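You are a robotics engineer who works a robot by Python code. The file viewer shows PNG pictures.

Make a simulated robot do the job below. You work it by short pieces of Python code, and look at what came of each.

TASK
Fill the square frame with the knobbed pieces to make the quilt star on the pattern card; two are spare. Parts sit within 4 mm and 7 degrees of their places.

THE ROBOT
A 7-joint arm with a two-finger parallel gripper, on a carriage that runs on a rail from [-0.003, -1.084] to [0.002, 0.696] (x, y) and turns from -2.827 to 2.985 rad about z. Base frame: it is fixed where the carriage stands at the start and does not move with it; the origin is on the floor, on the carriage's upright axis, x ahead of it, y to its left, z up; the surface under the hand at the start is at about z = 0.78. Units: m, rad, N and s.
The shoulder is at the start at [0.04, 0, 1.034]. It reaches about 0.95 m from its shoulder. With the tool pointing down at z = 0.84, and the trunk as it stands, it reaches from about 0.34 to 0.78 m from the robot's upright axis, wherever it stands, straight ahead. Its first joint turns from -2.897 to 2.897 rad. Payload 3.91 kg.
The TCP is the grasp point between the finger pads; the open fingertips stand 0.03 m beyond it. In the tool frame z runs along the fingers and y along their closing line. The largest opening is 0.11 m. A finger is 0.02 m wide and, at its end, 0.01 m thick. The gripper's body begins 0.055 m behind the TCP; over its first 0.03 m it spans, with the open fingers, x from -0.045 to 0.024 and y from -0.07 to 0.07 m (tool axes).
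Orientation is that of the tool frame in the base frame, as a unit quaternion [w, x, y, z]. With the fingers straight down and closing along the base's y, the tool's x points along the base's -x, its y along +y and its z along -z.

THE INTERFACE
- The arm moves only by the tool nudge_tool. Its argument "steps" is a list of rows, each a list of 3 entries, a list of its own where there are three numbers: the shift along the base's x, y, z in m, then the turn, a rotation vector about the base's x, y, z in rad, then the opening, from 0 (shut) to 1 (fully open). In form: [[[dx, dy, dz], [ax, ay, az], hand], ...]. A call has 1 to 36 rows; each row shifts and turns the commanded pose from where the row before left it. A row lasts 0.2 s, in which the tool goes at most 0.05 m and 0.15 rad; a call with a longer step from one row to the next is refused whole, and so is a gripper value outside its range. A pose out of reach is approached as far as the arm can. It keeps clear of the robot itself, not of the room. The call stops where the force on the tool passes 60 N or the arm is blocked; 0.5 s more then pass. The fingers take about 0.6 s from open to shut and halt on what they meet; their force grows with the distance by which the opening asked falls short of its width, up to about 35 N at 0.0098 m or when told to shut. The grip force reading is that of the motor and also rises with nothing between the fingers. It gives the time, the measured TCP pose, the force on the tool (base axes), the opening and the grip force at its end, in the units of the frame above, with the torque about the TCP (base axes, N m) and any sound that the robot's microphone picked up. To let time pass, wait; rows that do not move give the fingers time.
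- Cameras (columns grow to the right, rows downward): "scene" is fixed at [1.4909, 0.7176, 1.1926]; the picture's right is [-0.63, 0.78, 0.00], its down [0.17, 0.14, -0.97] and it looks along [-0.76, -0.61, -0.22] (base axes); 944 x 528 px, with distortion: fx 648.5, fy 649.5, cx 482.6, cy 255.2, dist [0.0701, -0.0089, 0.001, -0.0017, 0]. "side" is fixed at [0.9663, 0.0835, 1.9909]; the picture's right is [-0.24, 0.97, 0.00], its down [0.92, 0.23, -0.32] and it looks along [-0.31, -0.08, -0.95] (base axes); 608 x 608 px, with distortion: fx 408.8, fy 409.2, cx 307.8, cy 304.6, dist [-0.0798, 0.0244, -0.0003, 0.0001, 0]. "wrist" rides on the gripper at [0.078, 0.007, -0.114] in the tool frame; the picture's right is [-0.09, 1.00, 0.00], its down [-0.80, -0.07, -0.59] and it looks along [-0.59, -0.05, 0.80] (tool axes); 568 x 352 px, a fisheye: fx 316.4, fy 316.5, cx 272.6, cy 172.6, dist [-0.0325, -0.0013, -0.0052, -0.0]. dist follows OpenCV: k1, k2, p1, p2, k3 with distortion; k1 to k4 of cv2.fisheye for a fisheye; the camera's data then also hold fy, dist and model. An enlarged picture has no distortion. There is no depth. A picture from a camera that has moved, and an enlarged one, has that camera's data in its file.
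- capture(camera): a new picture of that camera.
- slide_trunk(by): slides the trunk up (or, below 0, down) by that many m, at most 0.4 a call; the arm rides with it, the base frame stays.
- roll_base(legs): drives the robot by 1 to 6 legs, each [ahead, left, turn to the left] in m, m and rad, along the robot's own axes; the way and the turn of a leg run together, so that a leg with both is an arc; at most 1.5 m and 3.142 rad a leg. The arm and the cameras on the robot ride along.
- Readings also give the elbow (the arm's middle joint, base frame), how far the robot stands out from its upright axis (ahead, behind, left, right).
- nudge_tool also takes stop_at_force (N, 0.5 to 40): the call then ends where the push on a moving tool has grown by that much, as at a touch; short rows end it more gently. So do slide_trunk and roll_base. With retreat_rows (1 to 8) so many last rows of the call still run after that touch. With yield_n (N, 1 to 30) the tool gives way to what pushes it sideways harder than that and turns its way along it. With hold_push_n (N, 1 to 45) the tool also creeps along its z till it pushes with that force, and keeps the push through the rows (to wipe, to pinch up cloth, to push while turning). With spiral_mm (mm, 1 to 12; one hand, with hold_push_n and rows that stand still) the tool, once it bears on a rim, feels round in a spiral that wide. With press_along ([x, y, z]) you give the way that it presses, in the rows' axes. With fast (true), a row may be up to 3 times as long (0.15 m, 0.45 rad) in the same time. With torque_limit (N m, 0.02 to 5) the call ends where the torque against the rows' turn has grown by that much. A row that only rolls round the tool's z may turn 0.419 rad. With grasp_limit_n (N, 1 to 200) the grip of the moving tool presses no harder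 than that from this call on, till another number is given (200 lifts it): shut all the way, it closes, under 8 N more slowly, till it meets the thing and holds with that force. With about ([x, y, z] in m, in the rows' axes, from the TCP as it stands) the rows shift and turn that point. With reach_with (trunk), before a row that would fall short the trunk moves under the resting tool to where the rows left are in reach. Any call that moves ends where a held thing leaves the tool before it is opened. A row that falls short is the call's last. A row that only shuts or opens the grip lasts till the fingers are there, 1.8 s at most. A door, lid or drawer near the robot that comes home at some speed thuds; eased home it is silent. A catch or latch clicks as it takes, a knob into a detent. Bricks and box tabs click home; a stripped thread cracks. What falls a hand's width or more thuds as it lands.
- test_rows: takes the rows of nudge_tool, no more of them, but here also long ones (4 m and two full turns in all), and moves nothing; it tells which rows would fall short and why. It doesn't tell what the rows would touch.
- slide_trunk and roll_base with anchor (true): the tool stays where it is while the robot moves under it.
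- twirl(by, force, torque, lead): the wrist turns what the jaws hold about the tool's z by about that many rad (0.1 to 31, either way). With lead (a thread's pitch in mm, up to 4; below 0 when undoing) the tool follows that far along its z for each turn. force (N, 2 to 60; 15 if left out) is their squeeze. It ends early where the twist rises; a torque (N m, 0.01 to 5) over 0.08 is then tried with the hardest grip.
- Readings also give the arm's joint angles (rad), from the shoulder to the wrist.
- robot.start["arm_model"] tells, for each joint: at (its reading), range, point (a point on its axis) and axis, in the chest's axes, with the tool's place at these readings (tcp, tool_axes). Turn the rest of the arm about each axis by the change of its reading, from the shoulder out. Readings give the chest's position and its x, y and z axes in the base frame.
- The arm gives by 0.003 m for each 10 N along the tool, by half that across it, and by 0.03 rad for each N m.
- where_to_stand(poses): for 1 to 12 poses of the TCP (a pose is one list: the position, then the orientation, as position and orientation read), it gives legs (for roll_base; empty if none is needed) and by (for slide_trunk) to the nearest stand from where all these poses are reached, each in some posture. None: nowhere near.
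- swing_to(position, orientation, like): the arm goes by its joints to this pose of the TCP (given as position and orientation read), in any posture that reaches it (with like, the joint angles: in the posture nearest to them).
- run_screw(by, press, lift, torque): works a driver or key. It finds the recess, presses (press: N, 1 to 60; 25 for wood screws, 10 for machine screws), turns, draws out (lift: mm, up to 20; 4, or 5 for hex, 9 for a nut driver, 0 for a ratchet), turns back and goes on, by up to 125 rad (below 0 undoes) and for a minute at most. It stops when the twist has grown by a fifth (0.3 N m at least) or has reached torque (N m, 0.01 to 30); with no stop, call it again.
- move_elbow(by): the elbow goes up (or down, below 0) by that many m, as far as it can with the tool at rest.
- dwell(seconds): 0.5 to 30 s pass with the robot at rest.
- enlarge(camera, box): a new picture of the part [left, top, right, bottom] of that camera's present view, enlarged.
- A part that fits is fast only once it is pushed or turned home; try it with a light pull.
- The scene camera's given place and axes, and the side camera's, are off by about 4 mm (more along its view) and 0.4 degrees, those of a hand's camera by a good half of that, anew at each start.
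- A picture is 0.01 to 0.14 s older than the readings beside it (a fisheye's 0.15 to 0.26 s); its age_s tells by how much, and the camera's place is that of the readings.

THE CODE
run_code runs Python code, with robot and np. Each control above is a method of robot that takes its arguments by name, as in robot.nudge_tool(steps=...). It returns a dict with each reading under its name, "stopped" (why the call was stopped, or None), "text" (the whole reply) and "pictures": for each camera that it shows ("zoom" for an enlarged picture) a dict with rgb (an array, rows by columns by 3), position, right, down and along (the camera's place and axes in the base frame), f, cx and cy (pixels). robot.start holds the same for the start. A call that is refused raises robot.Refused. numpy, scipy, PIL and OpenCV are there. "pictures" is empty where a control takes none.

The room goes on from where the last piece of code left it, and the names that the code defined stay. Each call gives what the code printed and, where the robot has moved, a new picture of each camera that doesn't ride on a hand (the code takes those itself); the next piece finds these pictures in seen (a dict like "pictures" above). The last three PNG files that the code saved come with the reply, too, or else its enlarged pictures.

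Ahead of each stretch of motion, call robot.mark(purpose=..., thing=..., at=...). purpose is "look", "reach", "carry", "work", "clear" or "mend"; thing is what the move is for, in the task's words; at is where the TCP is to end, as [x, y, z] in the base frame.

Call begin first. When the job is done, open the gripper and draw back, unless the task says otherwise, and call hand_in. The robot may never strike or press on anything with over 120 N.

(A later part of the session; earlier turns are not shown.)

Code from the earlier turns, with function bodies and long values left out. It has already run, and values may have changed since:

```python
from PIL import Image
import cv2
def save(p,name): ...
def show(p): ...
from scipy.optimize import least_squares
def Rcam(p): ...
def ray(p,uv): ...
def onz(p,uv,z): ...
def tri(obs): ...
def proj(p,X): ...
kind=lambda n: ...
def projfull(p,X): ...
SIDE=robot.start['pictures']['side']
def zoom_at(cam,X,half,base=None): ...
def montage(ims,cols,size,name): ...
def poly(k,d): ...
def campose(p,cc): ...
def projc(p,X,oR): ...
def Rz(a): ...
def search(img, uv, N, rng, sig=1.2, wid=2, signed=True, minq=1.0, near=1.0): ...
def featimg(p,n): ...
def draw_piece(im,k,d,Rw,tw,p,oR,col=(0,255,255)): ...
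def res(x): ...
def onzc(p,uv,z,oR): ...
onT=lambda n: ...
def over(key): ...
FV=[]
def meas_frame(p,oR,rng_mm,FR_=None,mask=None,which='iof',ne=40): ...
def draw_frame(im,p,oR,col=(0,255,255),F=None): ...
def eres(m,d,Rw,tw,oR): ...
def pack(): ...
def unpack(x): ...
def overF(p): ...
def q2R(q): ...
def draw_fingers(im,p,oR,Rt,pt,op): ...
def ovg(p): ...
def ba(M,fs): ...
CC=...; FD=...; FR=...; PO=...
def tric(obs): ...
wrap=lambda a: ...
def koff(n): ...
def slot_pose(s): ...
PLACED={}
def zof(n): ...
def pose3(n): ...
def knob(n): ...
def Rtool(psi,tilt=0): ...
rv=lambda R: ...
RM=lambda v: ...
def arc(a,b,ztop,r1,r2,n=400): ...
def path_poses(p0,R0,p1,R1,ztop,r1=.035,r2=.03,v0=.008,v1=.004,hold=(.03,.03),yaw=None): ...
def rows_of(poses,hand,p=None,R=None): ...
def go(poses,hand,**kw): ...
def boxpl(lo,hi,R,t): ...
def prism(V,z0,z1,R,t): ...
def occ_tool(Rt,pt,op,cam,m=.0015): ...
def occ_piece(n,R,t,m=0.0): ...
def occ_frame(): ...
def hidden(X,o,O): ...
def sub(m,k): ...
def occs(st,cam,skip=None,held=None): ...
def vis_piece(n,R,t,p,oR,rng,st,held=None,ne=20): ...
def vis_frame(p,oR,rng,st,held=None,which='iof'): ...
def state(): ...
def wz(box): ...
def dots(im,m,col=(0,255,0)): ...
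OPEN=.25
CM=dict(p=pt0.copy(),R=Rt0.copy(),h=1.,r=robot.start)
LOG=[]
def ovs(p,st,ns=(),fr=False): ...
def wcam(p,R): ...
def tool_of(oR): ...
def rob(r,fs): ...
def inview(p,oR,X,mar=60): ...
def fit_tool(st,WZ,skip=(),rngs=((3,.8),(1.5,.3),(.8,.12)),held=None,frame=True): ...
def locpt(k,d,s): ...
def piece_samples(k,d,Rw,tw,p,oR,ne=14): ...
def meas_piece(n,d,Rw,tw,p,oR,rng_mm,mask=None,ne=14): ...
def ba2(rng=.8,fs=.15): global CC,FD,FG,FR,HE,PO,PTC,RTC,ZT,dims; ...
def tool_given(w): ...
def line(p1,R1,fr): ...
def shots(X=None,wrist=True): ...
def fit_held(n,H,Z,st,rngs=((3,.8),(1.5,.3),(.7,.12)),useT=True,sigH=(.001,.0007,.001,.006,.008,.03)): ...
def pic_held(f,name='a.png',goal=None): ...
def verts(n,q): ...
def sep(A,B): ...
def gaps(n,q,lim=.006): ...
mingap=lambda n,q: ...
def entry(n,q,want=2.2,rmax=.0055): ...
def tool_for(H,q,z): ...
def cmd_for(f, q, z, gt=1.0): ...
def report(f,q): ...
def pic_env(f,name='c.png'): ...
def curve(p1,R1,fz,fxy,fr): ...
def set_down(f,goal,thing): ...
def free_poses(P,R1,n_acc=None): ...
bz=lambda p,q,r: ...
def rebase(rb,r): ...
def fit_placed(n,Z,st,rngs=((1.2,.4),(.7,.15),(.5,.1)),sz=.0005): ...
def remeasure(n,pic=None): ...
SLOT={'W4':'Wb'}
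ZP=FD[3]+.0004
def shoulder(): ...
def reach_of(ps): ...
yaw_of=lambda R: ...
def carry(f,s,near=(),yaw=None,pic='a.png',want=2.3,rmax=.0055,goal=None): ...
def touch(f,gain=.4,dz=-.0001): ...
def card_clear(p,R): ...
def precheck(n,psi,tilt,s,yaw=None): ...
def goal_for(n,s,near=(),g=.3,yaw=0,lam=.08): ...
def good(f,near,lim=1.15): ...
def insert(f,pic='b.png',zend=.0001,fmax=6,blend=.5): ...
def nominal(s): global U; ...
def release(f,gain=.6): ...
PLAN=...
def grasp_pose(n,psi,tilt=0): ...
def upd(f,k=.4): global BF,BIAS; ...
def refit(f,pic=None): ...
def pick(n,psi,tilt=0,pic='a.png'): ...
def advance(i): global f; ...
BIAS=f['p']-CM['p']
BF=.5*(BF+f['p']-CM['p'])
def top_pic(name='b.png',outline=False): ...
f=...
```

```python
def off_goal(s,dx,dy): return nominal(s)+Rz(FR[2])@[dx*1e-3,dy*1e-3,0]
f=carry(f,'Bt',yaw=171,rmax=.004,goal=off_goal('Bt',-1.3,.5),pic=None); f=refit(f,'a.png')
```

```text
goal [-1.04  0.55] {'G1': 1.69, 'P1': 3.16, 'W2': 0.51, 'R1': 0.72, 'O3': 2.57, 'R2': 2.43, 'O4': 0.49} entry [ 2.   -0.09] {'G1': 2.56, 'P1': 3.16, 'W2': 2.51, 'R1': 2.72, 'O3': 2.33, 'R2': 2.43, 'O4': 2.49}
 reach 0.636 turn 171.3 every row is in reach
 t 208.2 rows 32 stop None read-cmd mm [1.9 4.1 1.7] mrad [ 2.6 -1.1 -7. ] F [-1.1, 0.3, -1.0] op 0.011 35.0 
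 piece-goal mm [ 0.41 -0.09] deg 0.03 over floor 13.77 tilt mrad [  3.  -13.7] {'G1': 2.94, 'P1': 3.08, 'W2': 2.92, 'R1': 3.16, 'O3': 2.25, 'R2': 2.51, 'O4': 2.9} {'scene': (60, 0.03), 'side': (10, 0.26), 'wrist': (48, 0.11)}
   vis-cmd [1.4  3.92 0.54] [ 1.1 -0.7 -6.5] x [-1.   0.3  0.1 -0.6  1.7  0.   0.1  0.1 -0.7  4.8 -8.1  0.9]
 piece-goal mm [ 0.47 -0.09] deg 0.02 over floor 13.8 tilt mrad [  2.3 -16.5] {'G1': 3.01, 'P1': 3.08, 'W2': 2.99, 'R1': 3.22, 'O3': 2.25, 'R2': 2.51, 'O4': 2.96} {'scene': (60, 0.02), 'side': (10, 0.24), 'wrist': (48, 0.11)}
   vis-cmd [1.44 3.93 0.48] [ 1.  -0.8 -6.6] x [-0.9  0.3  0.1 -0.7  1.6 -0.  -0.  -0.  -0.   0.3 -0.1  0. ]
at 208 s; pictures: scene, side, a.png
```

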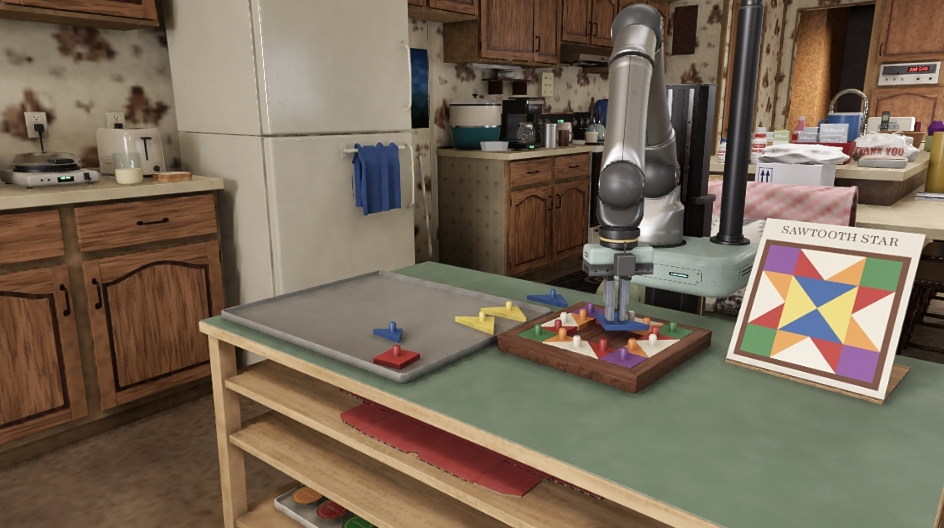

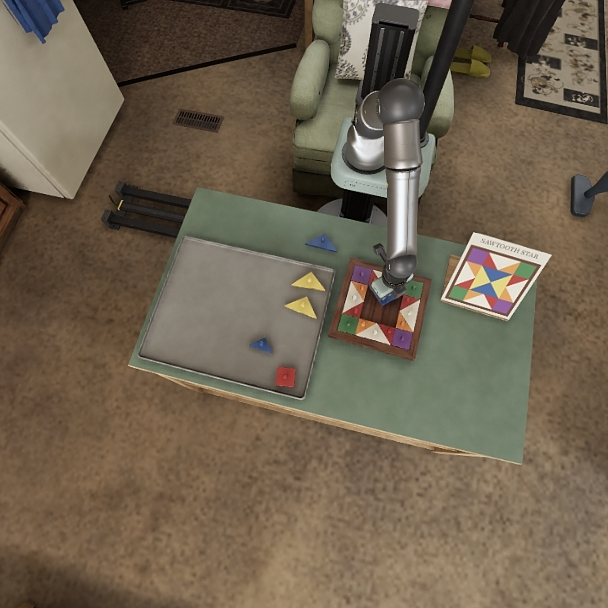

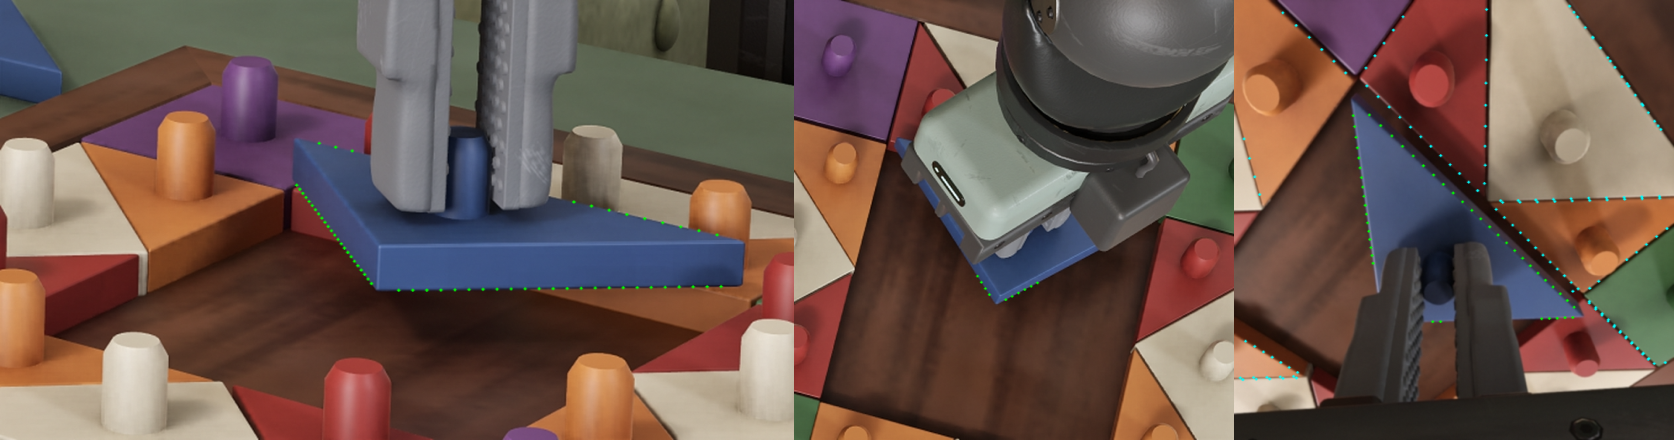

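```python
f=insert(f,blend=.2,pic=None,zend=.0002); upd(f,.5)
if good(f,()):
    release(f)
    f=pick('Y2',60,0,pic=None); remeasure('B2','c.png')
    f=carry(f,'Yl',rmax=.0045,goal=off_goal('Yl',-1.2,-.7),pic=None); f=refit(f,'a.png')
else: pic_held(f)
```

```text
t 210.2 rows 9 stop None read-cmd mm [2.3 2.6 1.6] mrad [ 2.6 -1.1 -1.9] F [1.0, -0.3, 0.2] op 0.011 35.2 
 piece-goal mm [ 0.57 -0.4 ] deg 0.03 over floor 0.92 tilt mrad [  3.  -17.2] {'G1': 2.07, 'P1': 2.78, 'W2': 1.09, 'R1': 1.33, 'O3': 1.95, 'R2': 2.81, 'O4': 1.07} {'scene': (57, 0.01), 'side': (10, 0.02), 'wrist': (48, 0.11)}
   vis-cmd [2.02 3.65 0.78] [ 1.  -0.9 -1.5] x [-0.   0.2 -0.5 -0.   1.6 -0.6  0.1  0.  -0.2 -0.  -0.9 -0.1]
   mean force [0.15, 0.2, -0.08]
 t 210.8 rows 1 stop None read-cmd mm [2.3 2.6 1.6] mrad [ 2.6 -1.1 -1.9] F [0.0, 0.4, -1.2] op 0.0276 0.0 
 reach 0.547 every row is in reach
 t 214.1 rows 14 stop None read-cmd mm [ 1.8  4.8 -0.1] mrad [2.5 3.7 0. ] F [-1.5, -1.0, -0.6] op 0.0112 35.2 
 gripped Y2 moved [-0.6   0.47] -0.04 dz 0.21 tilt [0.3 2.4] vis-cmd [1.32 5.01 0.38] knob [ 0.79 -0.06 23.6 ] {'scene': (61, 0.03), 'side': (18, 0.04), 'wrist': (42, 0.03)}
 now B2 [-0.35  0.32] -0.06 moved 0.21 {'G1': 1.87, 'P1': 2.98, 'W2': 1.21, 'R1': 1.36, 'O3': 2.16, 'R2': 2.61, 'O4': 1.19} [(73, 0.04), (72, 0.03), 'dz 0.41']
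 goal [-1.22 -0.41] {'G2': 3.64, 'P1': 1.55, 'W1': 0.38, 'R1': 1.23, 'O3': 0.53, 'R3': 0.58, 'O2': 4.1, 'B2': 0.85} entry [2.44 1.27] {'G2': 2.23, 'P1': 3.37, 'W1': 1.76, 'R1': 3.62, 'O3': 1.91, 'R3': 1.94, 'O2': 1.71, 'B2': 1.56}
 reach 0.547 turn -84.5 every row is in reach
 t 218.2 rows 20 stop None read-cmd mm [2.3 4.4 1. ] mrad [ 2.  -0.4  0.1] F [0.2, 0.0, 0.7] op 0.0112 34.8 
 piece-goal mm [-0.2  -0.43] deg 0.08 over floor 13.63 tilt mrad [-3.6 -5. ] {'G2': 1.87, 'P1': 3.21, 'W1': 1.32, 'R1': 3.46, 'O3': 1.47, 'R3': 1.59, 'O2': 1.87, 'B2': 1.7} {'scene': (45, 0.07), 'side': (30, 0.05), 'wrist': (42, 0.07)}
   vis-cmd [1.33 3.3  0.63] [ 1.3 -0.6  0.5] x [-0.3 -0.2 -0.9  0.8  1.1 -0.1  0.1  0.  -0.3  0.8 -6.2  0.1]
 piece-goal mm [-0.2  -0.41] deg 0.1 over floor 13.68 tilt mrad [-7.7 -4.6] {'G2': 1.9, 'P1': 3.21, 'W1': 1.33, 'R1': 3.46, 'O3': 1.48, 'R3': 1.61, 'O2': 1.87, 'B2': 1.69} {'scene': (45, 0.07), 'side': (30, 0.05), 'wrist': (42, 0.04)}
   vis-cmd [1.34 3.3  0.62] [ 1.4 -0.5  0.5] x [-0.3 -0.2 -0.9  0.9  1.3 -0.1  0.   0.  -0.   1.4 -0.1  0.1]
at 218 s; pictures: scene, side, c.png, a.png
```

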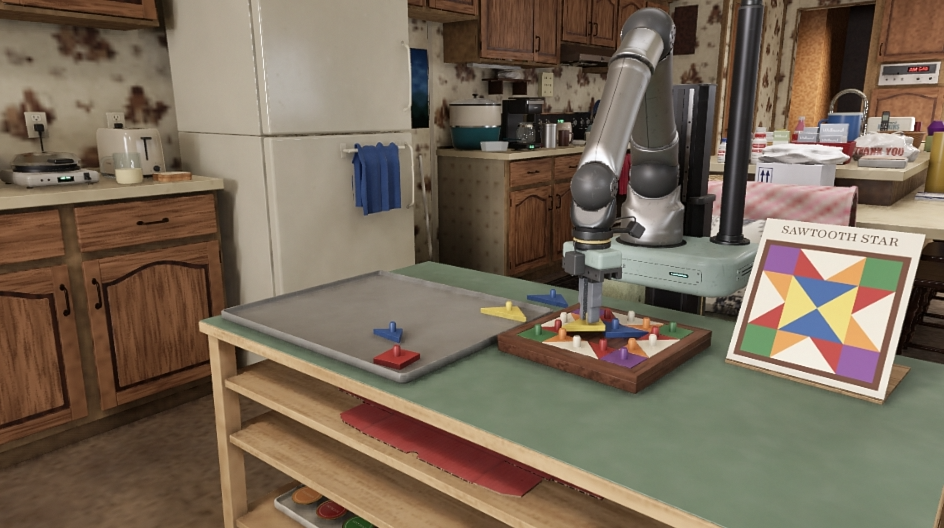

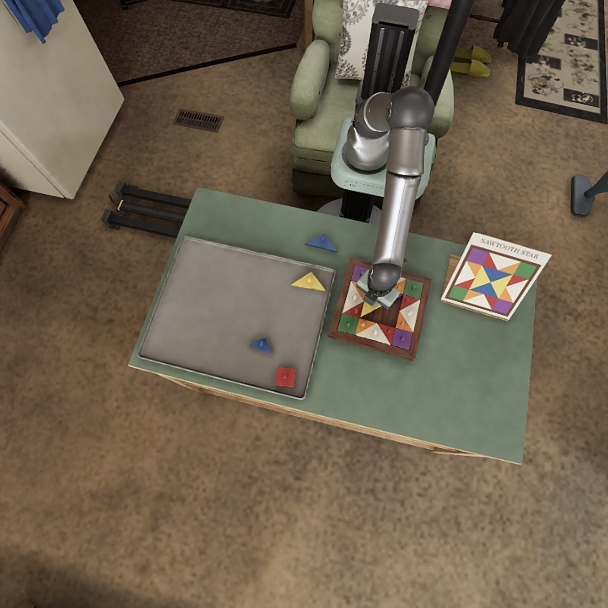

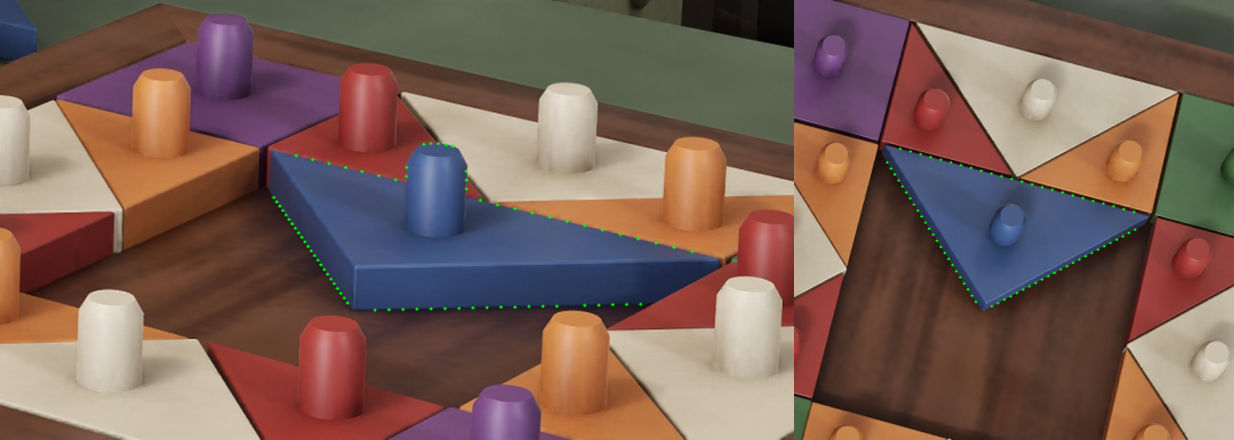

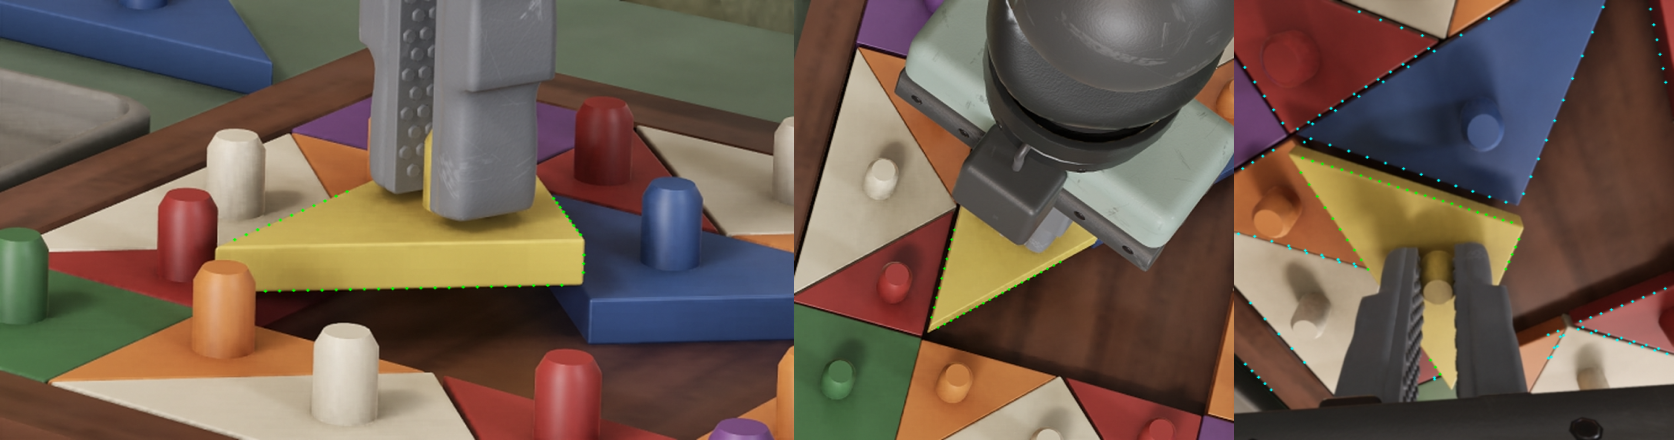

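```python
f['ent']=f['ent']+[0,-.00015,0]; f['goal']=off_goal('Yl',-1.4,-.8)
f=insert(f,blend=.1,pic='b.png',zend=.0002); upd(f,.5)
if good(f,()):
    release(f)
    f=pick('Y1',-55,0,pic=None); remeasure('Y2','c.png'); remeasure('B2')
    f=carry(f,'Yr',rmax=.0045,goal=off_goal('Yr',-.8,1.7),pic=None); f=refit(f,'a.png')
```

```text
t 220.2 rows 9 stop None read-cmd mm [1.2 3.6 1.8] mrad [ 2.  -0.4  1.4] F [0.5, 0.0, -0.6] op 0.0112 35.0 
 piece-goal mm [-0.2  -0.25] deg 0.12 over floor 0.82 tilt mrad [-8.7 -8.8] {'G2': 3.99, 'P1': 1.08, 'W1': 0.03, 'R1': 0.87, 'O3': 0.18, 'R3': 0.34, 'O2': 4.45, 'B2': 0.77} {'scene': (33, 0.08), 'side': (20, 0.01), 'wrist': (42, 0.03)}
   vis-cmd [1.2  3.01 0.94] [ 1.1 -1.1  2. ] x [ 0.2  0.5 -1.2  0.6  1.1  0.7  0.1  0.1  0.1 -0.8 -3.6 -0.3]
   mean force [0.42, 0.02, -0.46]
 t 220.8 rows 1 stop None read-cmd mm [1.2 3.6 1.8] mrad [ 2.  -0.4 -8.8] F [0.0, -0.1, -0.1] op 0.0278 0.2 
 reach 0.501 every row is in reach
 t 223.9 rows 13 stop None read-cmd mm [ 1.6  3.7 -0.2] mrad [ 1.8 -0.9 -0.5] F [0.5, 0.2, 0.0] op 0.011 35.7 
 gripped Y1 moved [-0.41 -0.36] -0.06 dz 0.06 tilt [-2.8  2. ] vis-cmd [ 1.04  3.21 -0.27] knob [-0.07 -0.13 23.12] {'scene': (63, 0.03), 'side': (21, 0.04), 'wrist': (38, 0.04)}
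 now Y2 [-1.42 -0.9 ] -0.17 moved 0.25 {'G2': 3.87, 'P1': 1.22, 'W1': -0.12, 'R1': 0.99, 'O3': 0.04, 'R3': -0.07, 'B2': 1.0} [(60, 0.04), (48, 0.02), 'dz 0.39']
 now B2 [-0.38  0.37] -0.07 moved 0.06 {'G1': 1.81, 'P1': 3.04, 'W2': 1.18, 'R1': 1.32, 'O3': 2.21, 'R2': 2.55, 'O4': 1.16, 'Y2': 1.07} [(49, 0.02), (48, 0.01), 'dz 0.42']
 goal [-0.73  1.5 ] {'P2': 2.64, 'G1': 1.48, 'W3': 0.53, 'R2': 0.81, 'O1': 0.7, 'R4': 3.36, 'O4': 2.11, 'B2': 1.36, 'Y2': 2.97} entry [ 1.15 -0.96] {'P2': 1.45, 'G1': 2.67, 'W3': 1.44, 'R2': 1.72, 'O1': 1.61, 'R4': 2.16, 'O4': 2.74, 'B2': 1.56, 'Y2': 3.16}
 reach 0.524 turn 83.7 every row is in reach
 t 228.0 rows 20 stop None read-cmd mm [1.6 3.6 1.3] mrad [ 3.4 -5.3 -4. ] F [0.7, -0.5, -0.2] op 0.011 34.8 
 piece-goal mm [-0.39  0.34] deg -0.18 over floor 13.98 tilt mrad [ 1.3 -6.2] {'P2': 1.8, 'G1': 2.31, 'W3': 1.12, 'R2': 1.24, 'O1': 1.3, 'R4': 2.52, 'O4': 2.41, 'B2': 1.51, 'Y2': 3.02} {'scene': (55, 0.02), 'side': (27, 0.01), 'wrist': (38, 0.04)}
   vis-cmd [0.88 3.52 1.15] [ 6.  -3.4 -2.9] x [ 0.6 -0.6  0.3  0.5 -0.1  1.5  0.1  0.1 -0.1  1.8  3.2  0.1]
 piece-goal mm [-0.41  0.31] deg -0.17 over floor 13.99 tilt mrad [-1. -6.] {'P2': 1.82, 'G1': 2.29, 'W3': 1.15, 'R2': 1.27, 'O1': 1.33, 'R4': 2.54, 'O4': 2.37, 'B2': 1.48, 'Y2': 2.99} {'scene': (55, 0.03), 'side': (27, 0.01), 'wrist': (38, 0.04)}
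   vis-cmd [0.89 3.51 1.13] [ 6.1 -3.2 -3. ] x [ 0.6 -0.6  0.3  0.7  0.1  1.4  0.  -0.  -0.   0.4  0.2 -0. ]
at 228 s; pictures: scene, side, b.png, c.png, a.png
```

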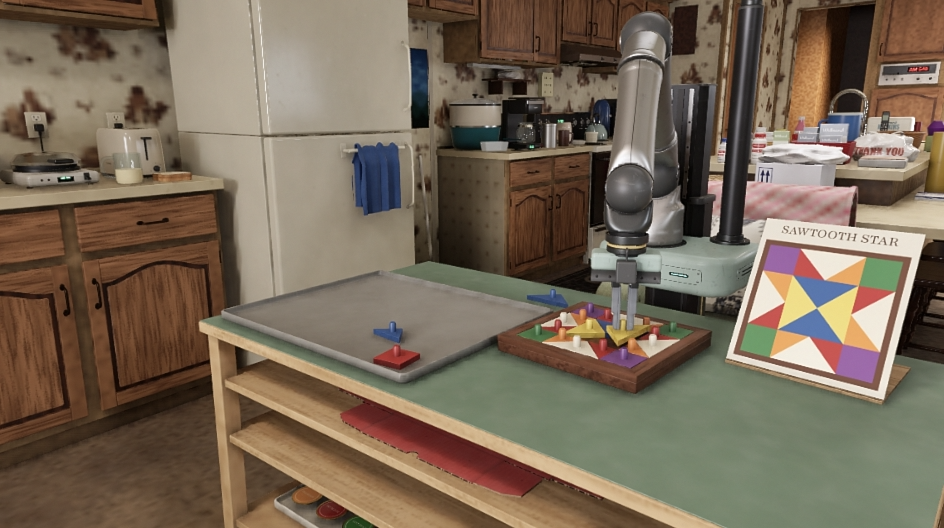

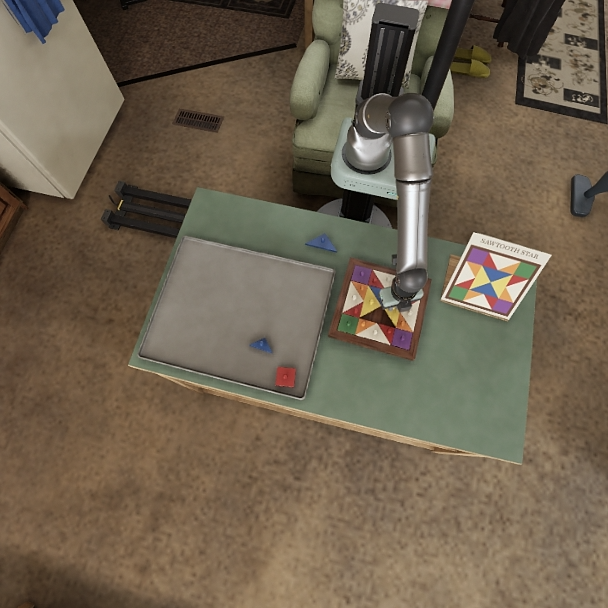

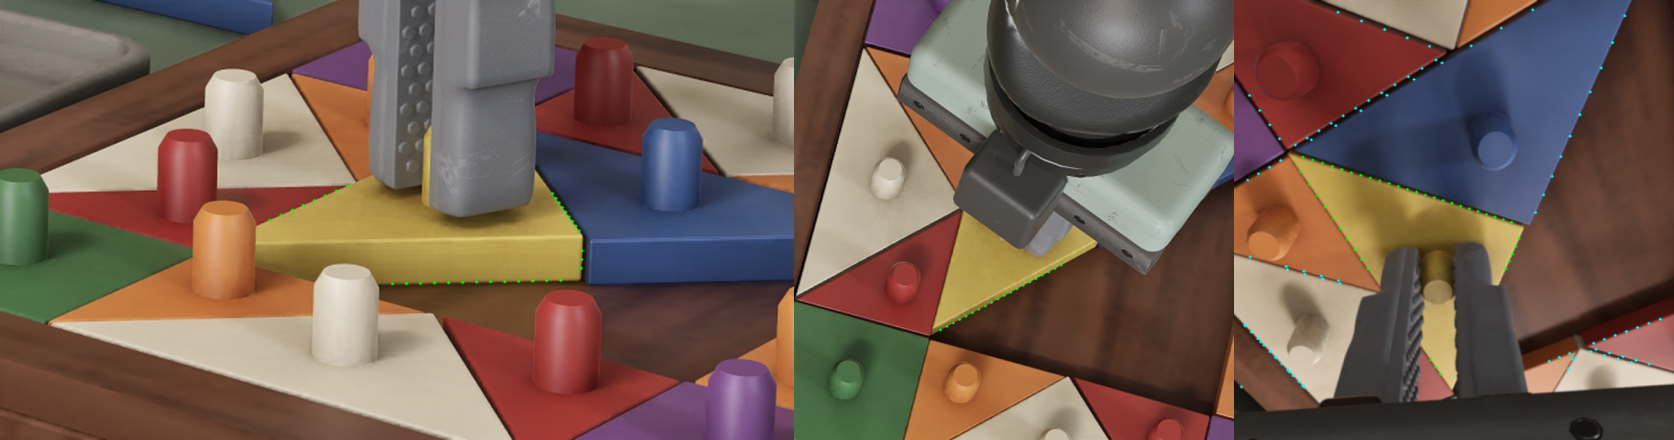

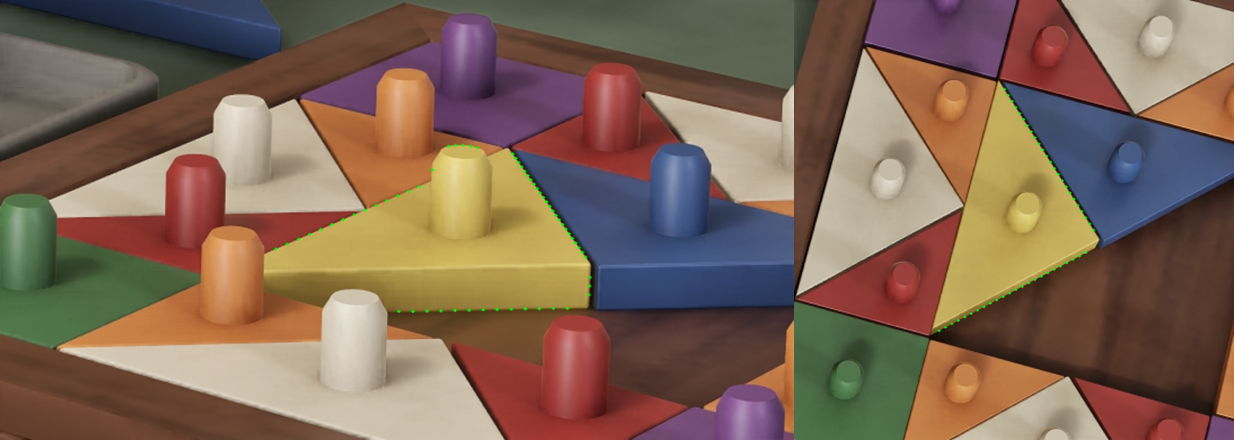

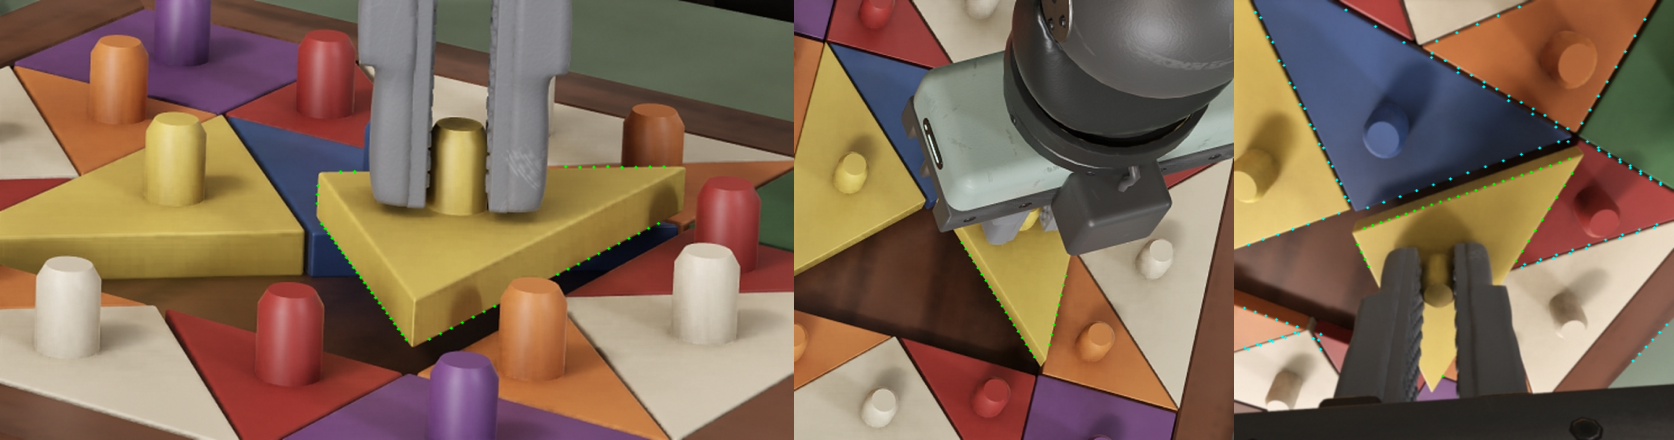

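```python
f['goal']=off_goal('Yr',-1.1,1.7)
f=insert(f,blend=.1,pic='b.png',zend=.0002); upd(f,.5)
if good(f,()):
    release(f)
    f=pick('B1',0,0,pic=None); remeasure('Y1','c.png')
    for n in ('Y2','R4','R3','O2'): remeasure(n)
    g=entry('B1',nominal('Bb'),3,.003)
    f=carry(f,'Bb',rmax=0,goal=g,pic=None); f=refit(f,'a.png')
```

```text
t 230.0 rows 9 stop None read-cmd mm [1.3 2.3 1.6] mrad [ 3.4 -5.3 -4.9] F [0.8, -0.6, 0.4] op 0.011 35.1 
 piece-goal mm [-0.26 -0.94] deg -0.18 over floor 0.72 tilt mrad [-1. -5.] {'P2': 3.1, 'G1': 1.01, 'W3': 1.49, 'R2': 1.6, 'O1': 1.66, 'R4': 3.81, 'O4': 1.23, 'B2': 0.34, 'Y2': 2.08} {'scene': (27, 0.02), 'side': (27, 0.04), 'wrist': (39, 0.04)}
   vis-cmd [0.81 2.7  1.07] [ 5.  -4.2 -4.3] x [-0.3 -1.  -0.6 -0.3  0.9  0.3  0.2 -0.  -0.2 -1.9  1.3 -0.3]
   mean force [-0.11, 0.05, -0.37]
 t 230.9 rows 3 stop None read-cmd mm [0.5 3.4 0.4] mrad [ 3.4 -5.3 -4.9] F [0.9, 0.2, -0.7] op 0.028 0.0 
 reach 0.522 every row is in reach
 t 234.6 rows 16 stop None read-cmd mm [0.5 2.7 1.2] mrad [ 0. -4.  2.] F [0.1, 0.6, 0.1] op 0.0109 34.7 
 gripped B1 moved [0.21 0.13] 0.11 dz -0.16 tilt [-2.7 -2.3] vis-cmd [0.74 3.16 0.81] knob [-0.4   0.09 24.39] {'scene': (52, 0.06), 'side': (47, 0.03), 'wrist': (54, 0.02)}
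 now Y1 [-1.02  1.73] -0.17 moved 1.19 {'P2': 2.88, 'G1': 1.24, 'W3': 0.32, 'R2': 0.44, 'O1': 0.49, 'R4': 3.6, 'O4': 2.21, 'B2': 1.32, 'Y2': 2.83} [(46, 0.02), (72, 0.04), 'dz 0.39']
 now Y2 [-1.42 -0.9 ] -0.18 moved 0.0 {'G2': 3.87, 'P1': 1.22, 'W1': -0.12, 'R1': 0.99, 'O3': 0.03, 'R3': -0.08, 'B2': 1.07, 'Y1': 2.83} [(60, 0.04), (48, 0.02), 'dz 0.39']
 now R4 [0.82 0.22] -0.38 moved 0.01 {'+x': 0.53, 'W4': 0.84, 'P2': 0.75, 'O2': 2.87, 'O1': 1.88, 'Y1': 3.59} [(26, 0.01), (48, 0.01), 'dz 0.39']
 now R3 [ 1.12 -0.49] 0.18 moved 0.27 {'-y': 1.06, 'G2': 0.51, 'W1': 0.97, 'O3': 2.59, 'O2': 1.11, 'Y2': 0.23} [(28, 0.02), (48, 0.01), 'dz 0.39']
 now O2 [ 1.19 -0.77] 0.16 moved 0.01 {'+x': 0.18, 'W4': 0.67, 'G2': 0.5, 'R3': 1.1, 'R4': 2.87} [(42, 0.01), (24, 0.01), 'dz 0.34']
 goal [-0.06 -0.46] {'W4': 1.77, 'G2': 1.83, 'P2': 2.3, 'R3': 1.55, 'O2': 2.13, 'O1': 3.42, 'R4': 1.58, 'B2': 1.72, 'Y2': 2.14, 'Y1': 3.03} entry [0. 0.] {'W4': 1.77, 'G2': 1.83, 'P2': 2.3, 'R3': 1.55, 'O2': 2.13, 'O1': 3.42, 'R4': 1.58, 'B2': 1.72, 'Y2': 2.14, 'Y1': 3.03}
 reach 0.543 turn -1.2 every row is in reach
 t 238.1 rows 17 stop None read-cmd mm [1.2 5.1 0.4] mrad [-2.   0.  -4.8] F [-0.1, 0.3, 0.1] op 0.0109 35.1 
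 piece-goal mm [0.42 0.91] deg -0.49 over floor 12.29 tilt mrad [-6.6 -2.3] {'W4': 1.4, 'G2': 2.28, 'P2': 1.53, 'R3': 2.32, 'O2': 1.76, 'O1': 2.65, 'R4': 1.08, 'B2': 1.78, 'Y2': 2.87, 'Y1': 2.65} {'scene': (43, 0.07), 'side': (36, 0.03), 'wrist': (54, 0.02)}
   vis-cmd [ 1.36  4.13 -0.19] [-0.4 -1.4 -3.4] x [ 0.3 -0.2 -1.5  1.9  1.   0.4 -0.1 -0.1  0.2  4.1 -2.6  1.3]
 piece-goal mm [0.44 0.9 ] deg -0.48 over floor 12.27 tilt mrad [-7.9 -4. ] {'W4': 1.38, 'G2': 2.28, 'P2': 1.53, 'R3': 2.32, 'O2': 1.75, 'O1': 2.66, 'R4': 1.08, 'B2': 1.78, 'Y2': 2.88, 'Y1': 2.67} {'scene': (43, 0.04), 'side': (36, 0.03), 'wrist': (54, 0.02)}
   vis-cmd [ 1.36  4.13 -0.19] [-0.4 -1.2 -3.3] x [ 0.3 -0.2 -1.5  2.   1.1  0.5 -0.  -0.   0.   0.1 -0.3 -0. ]
at 238 s; pictures: scene, side, b.png, c.png, a.png
```

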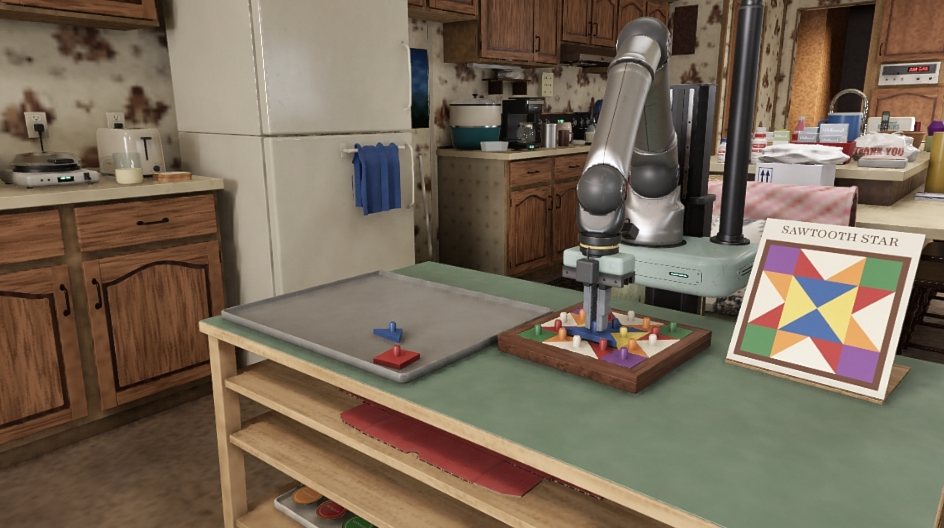

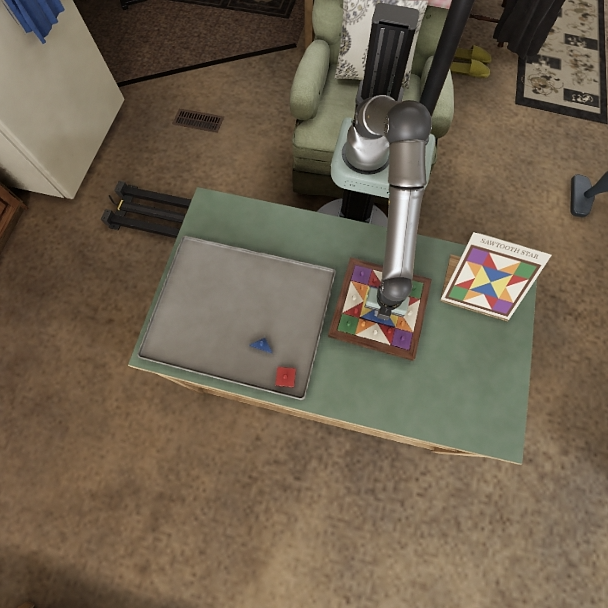

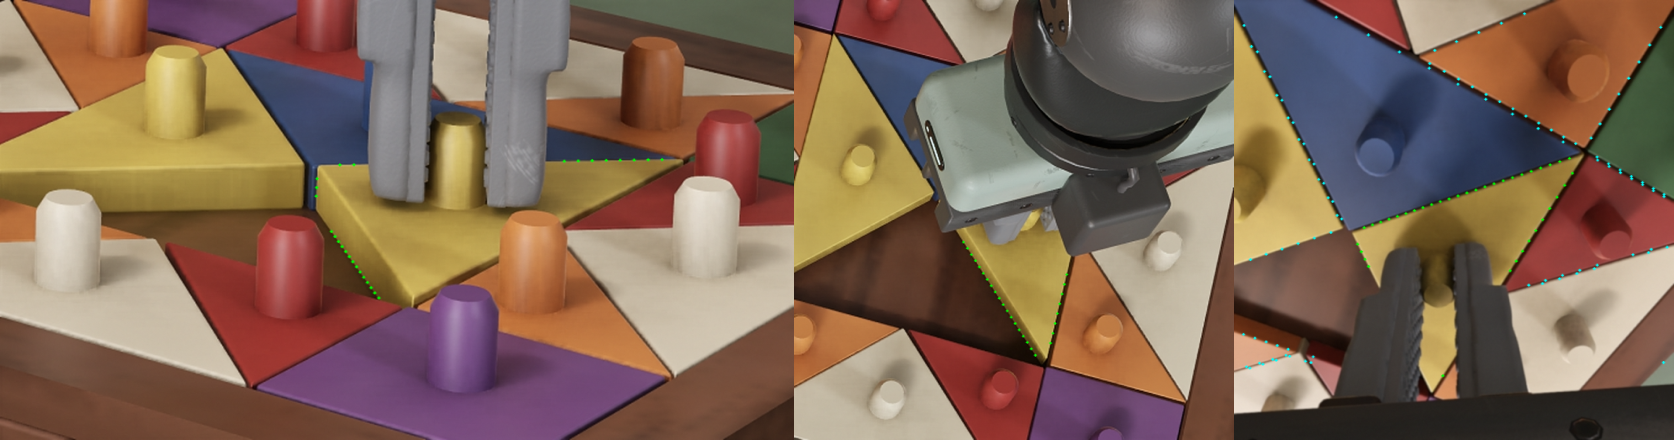

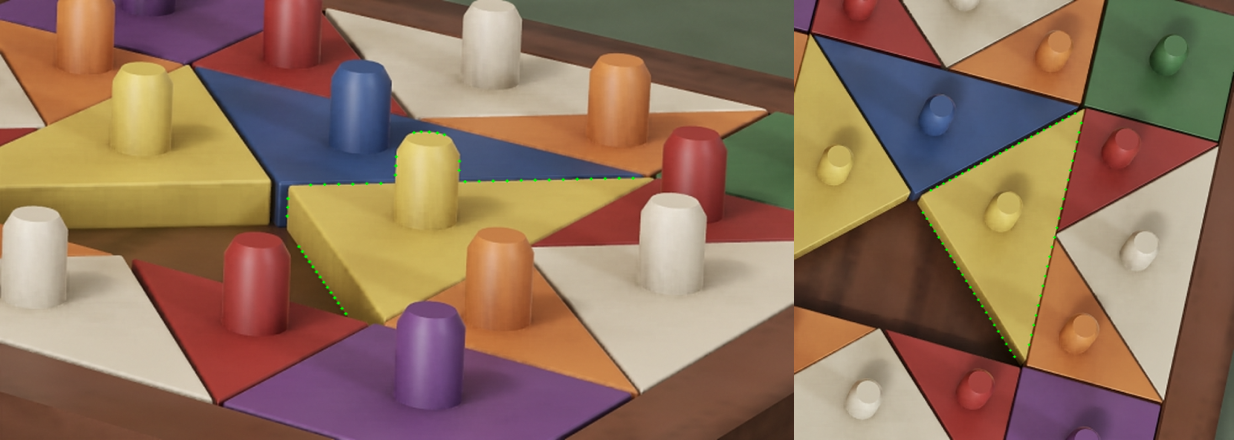

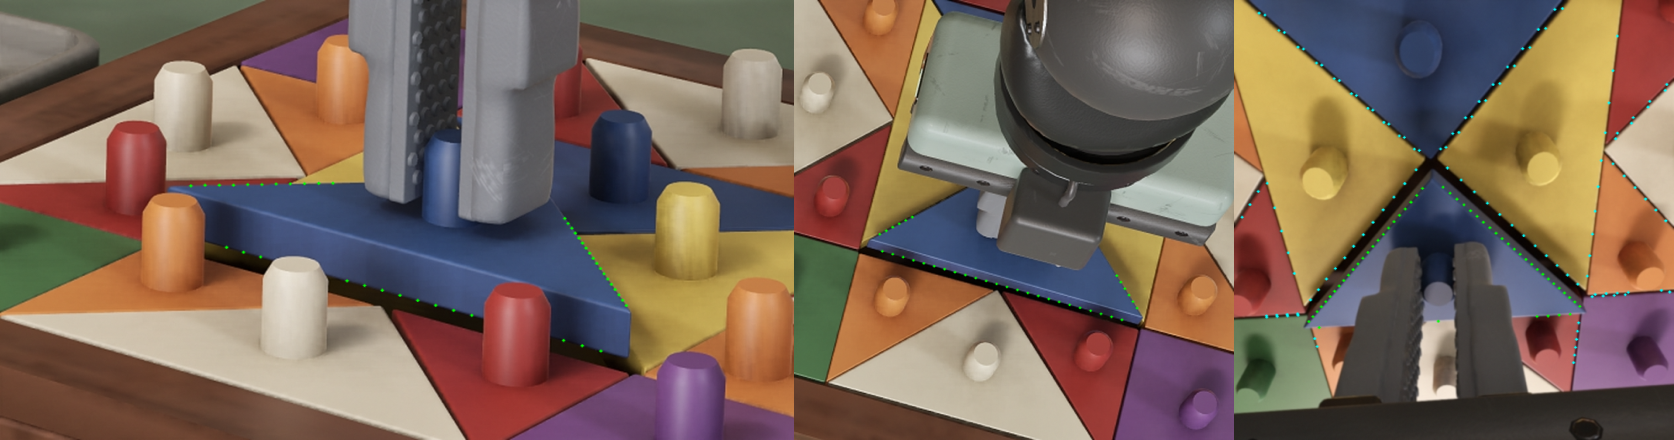

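```python
f['goal']=off_goal('Bb',0,.45); f['ent']=f['goal'].copy(); print(gaps('B1',f['goal']))
f=insert(f,blend=.25,pic='a.png',zend=.0001); upd(f,.5)
if good(f,()):
    release(f)
    a=CM['p']; e=np.array([.47,.02,1.0]); t=np.linspace(0,1,40)[:,None]
    robot.mark(purpose='clear',thing='quilt star',at=e.tolist())
    go(free_poses(np.vstack([a,bz(a+[0,0,.035],a+[0,0,.12],e)]),CM['R']),OPEN)
    top_pic('b.png'); save(zoom_at('scene',np.r_[FR[:2],.81],(117,65)),'c.png')
```

```text
{'W4': 1.96, 'G2': 2.42, 'P2': 1.42, 'R3': 2.46, 'O2': 2.32, 'O1': 2.51, 'R4': 1.77, 'B2': 1.14, 'Y2': 2.65, 'Y1': 2.25}
 t 240.1 rows 9 stop None read-cmd mm [1.3 5.2 0.4] mrad [-2.   0.  -0.9] F [0.1, 0.7, 0.1] op 0.0109 34.9 
 piece-goal mm [0.65 0.14] deg -0.08 over floor 0.59 tilt mrad [-8.3 -4.2] {'W4': 1.33, 'G2': 2.56, 'P2': 1.25, 'R3': 2.6, 'O2': 1.68, 'O1': 2.37, 'R4': 1.13, 'B2': 1.75, 'Y2': 3.26, 'Y1': 2.66} {'scene': (27, 0.02), 'side': (11, 0.11), 'wrist': (54, 0.04)}
   vis-cmd [1.97 3.92 0.16] [-1.2 -0.9 -0.7] x [-0.3  0.1 -1.7  2.   0.1  2.4  0.   0.1 -0.  -0.3 -0.5  1.8]
   mean force [-0.1, 0.17, -0.3]
 t 240.7 rows 1 stop None read-cmd mm [1.3 5.2 0.5] mrad [-2.   0.  -0.9] F [0.5, -0.1, 0.9] op 0.0279 0.1 
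 t 243.2 rows 10 stop None read-cmd mm [1.7 3.7 2. ] mrad [-0.  -2.  -0.9] F [0.0, 0.8, 0.3] op 0.0279 0.1
at 243 s; pictures: scene, side, a.png, b.png, c.png
```

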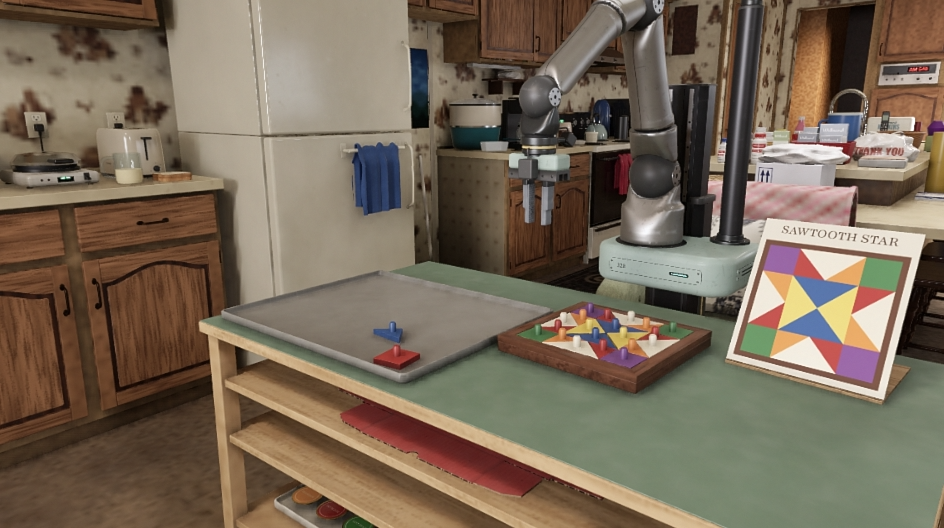

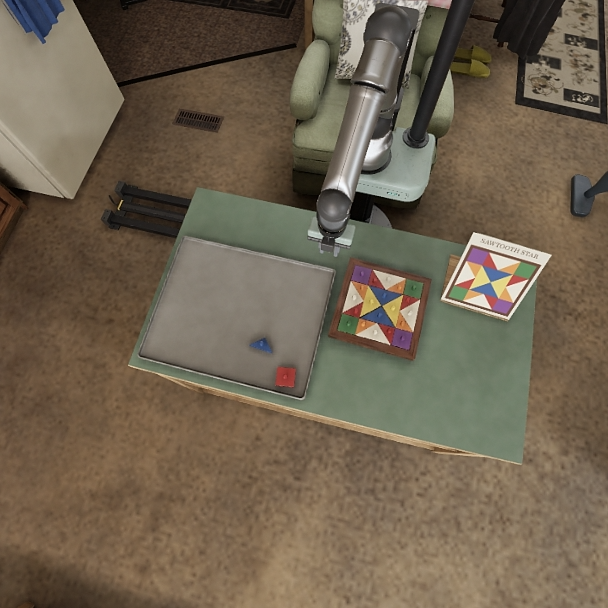

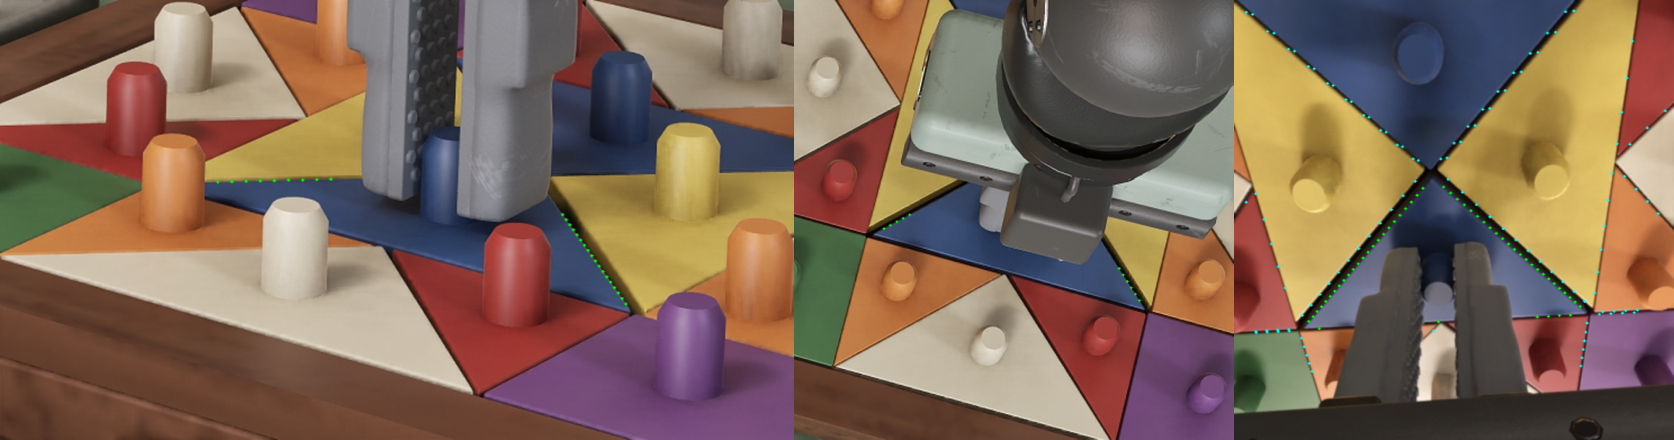

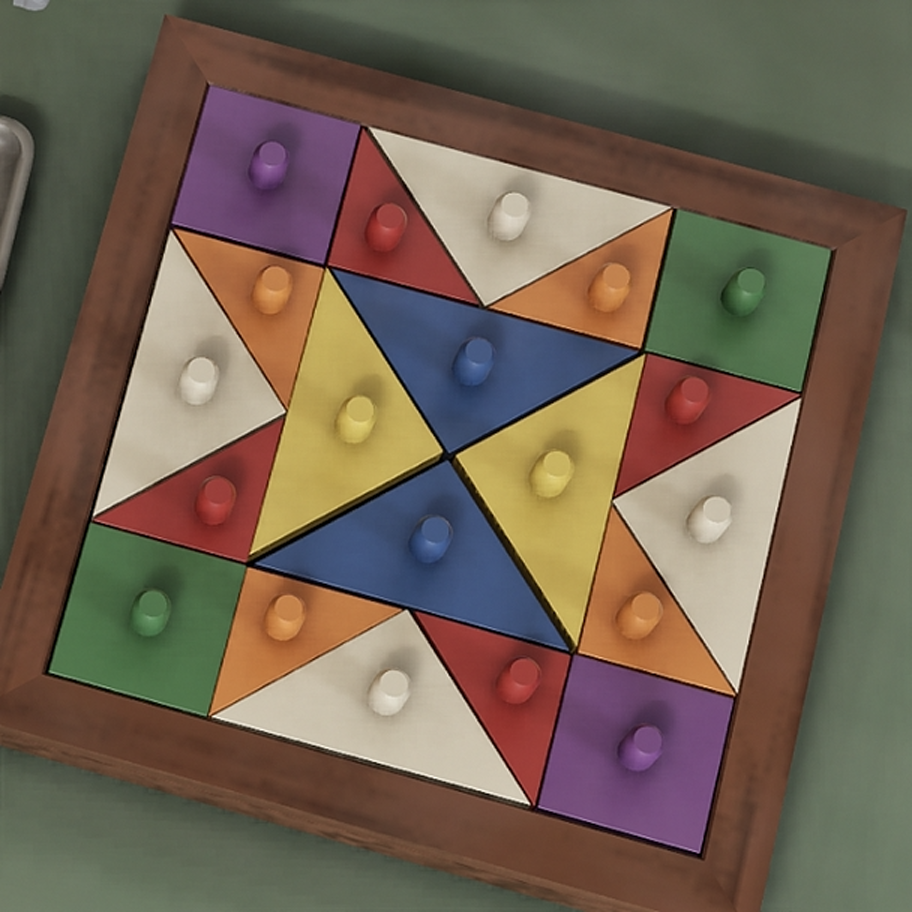

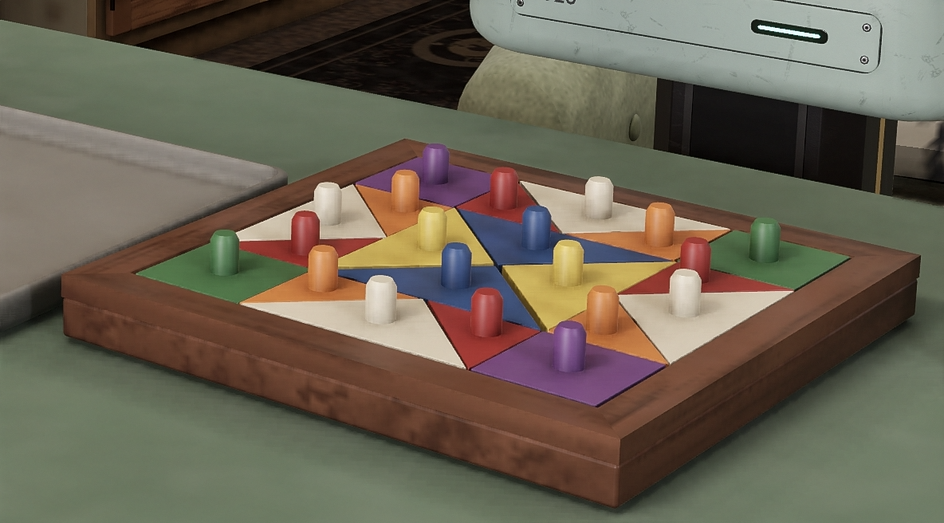

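```python
st=state()
FV2=[zoom_at('side',np.r_[FR[:2],.81]+Rz(FR[2])@[sx*.07,sy*.07,0],(40,40)) for sx in(-1,1) for sy in(-1,1)]
oS=campose(SIDE,CC['side'])
def ffit(V):
    M=[meas_frame(p,oS,1.5,which='o') for p in V]
    return least_squares(lambda x:rob(np.concatenate([eres(m,FD,Rz(x[2]),np.r_[x[:2],0],oS) for m in M]),.2),FR,x_scale=.001).x
print('frame moved mm/mrad',(ffit(FV2)-ffit(FV[::2]))*1000)
for n in PLACED:
    q,M,info=fit_placed(n,shots(np.r_[PO[n][:2],.81],wrist=False),st); g=nominal(SLOT[n]); a=q[2]-g[2]; a=wrap(4*a)/4 if kind(n)=='Q' else wrap(a)
    print(n,SLOT[n],'off %.1f mm, %.1f deg'%(np.linalg.norm((q-g)[:2])*1000,np.degrees(a)),info[-1])
print(len(PLACED),[r['text'] for _,_,r in LOG if 'thud' in r['text'] or 'sound' in r['text']])
montage([top_pic('a.png')['rgb'],robot.enlarge(camera='side',box=[435,225,560,330])['pictures']['zoom']['rgb']],2,(500,500),'a.png')
```

```text
frame moved mm/mrad [-0.0264 -0.0267 -0.0821]
W4 Wb off 1.3 mm, 0.3 deg dz 0.50
G2 Gbl off 1.5 mm, 0.0 deg dz 0.29
P2 Pbr off 1.0 mm, -0.2 deg dz 0.41
G1 Gtr off 1.5 mm, 0.0 deg dz 0.51
P1 Ptl off 1.7 mm, -0.0 deg dz 0.49
W2 Wt off 1.1 mm, 0.0 deg dz 0.48
W3 Wr off 1.5 mm, 0.0 deg dz 0.50
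W1 Wl off 0.9 mm, 0.3 deg dz 0.32
R1 Rt off 1.0 mm, 0.3 deg dz 0.56
O3 Ol off 1.0 mm, -0.0 deg dz 0.41
R3 Rl off 1.7 mm, 0.2 deg dz 0.40
O2 Ob off 2.0 mm, 0.2 deg dz 0.35
R2 Rr off 2.1 mm, 0.1 deg dz 0.42
O1 Or off 2.1 mm, 0.2 deg dz 0.44
R4 Rb off 1.4 mm, -0.4 deg dz 0.40
O4 Ot off 1.2 mm, 0.2 deg dz 0.48
B2 Bt off 0.7 mm, -0.1 deg dz 0.43
Y2 Yl off 1.8 mm, -0.2 deg dz 0.36
Y1 Yr off 2.2 mm, -0.2 deg dz 0.40
B1 Bb off 1.0 mm, 0.0 deg dz 0.46
20 []
at 243 s; pictures: a.png
```

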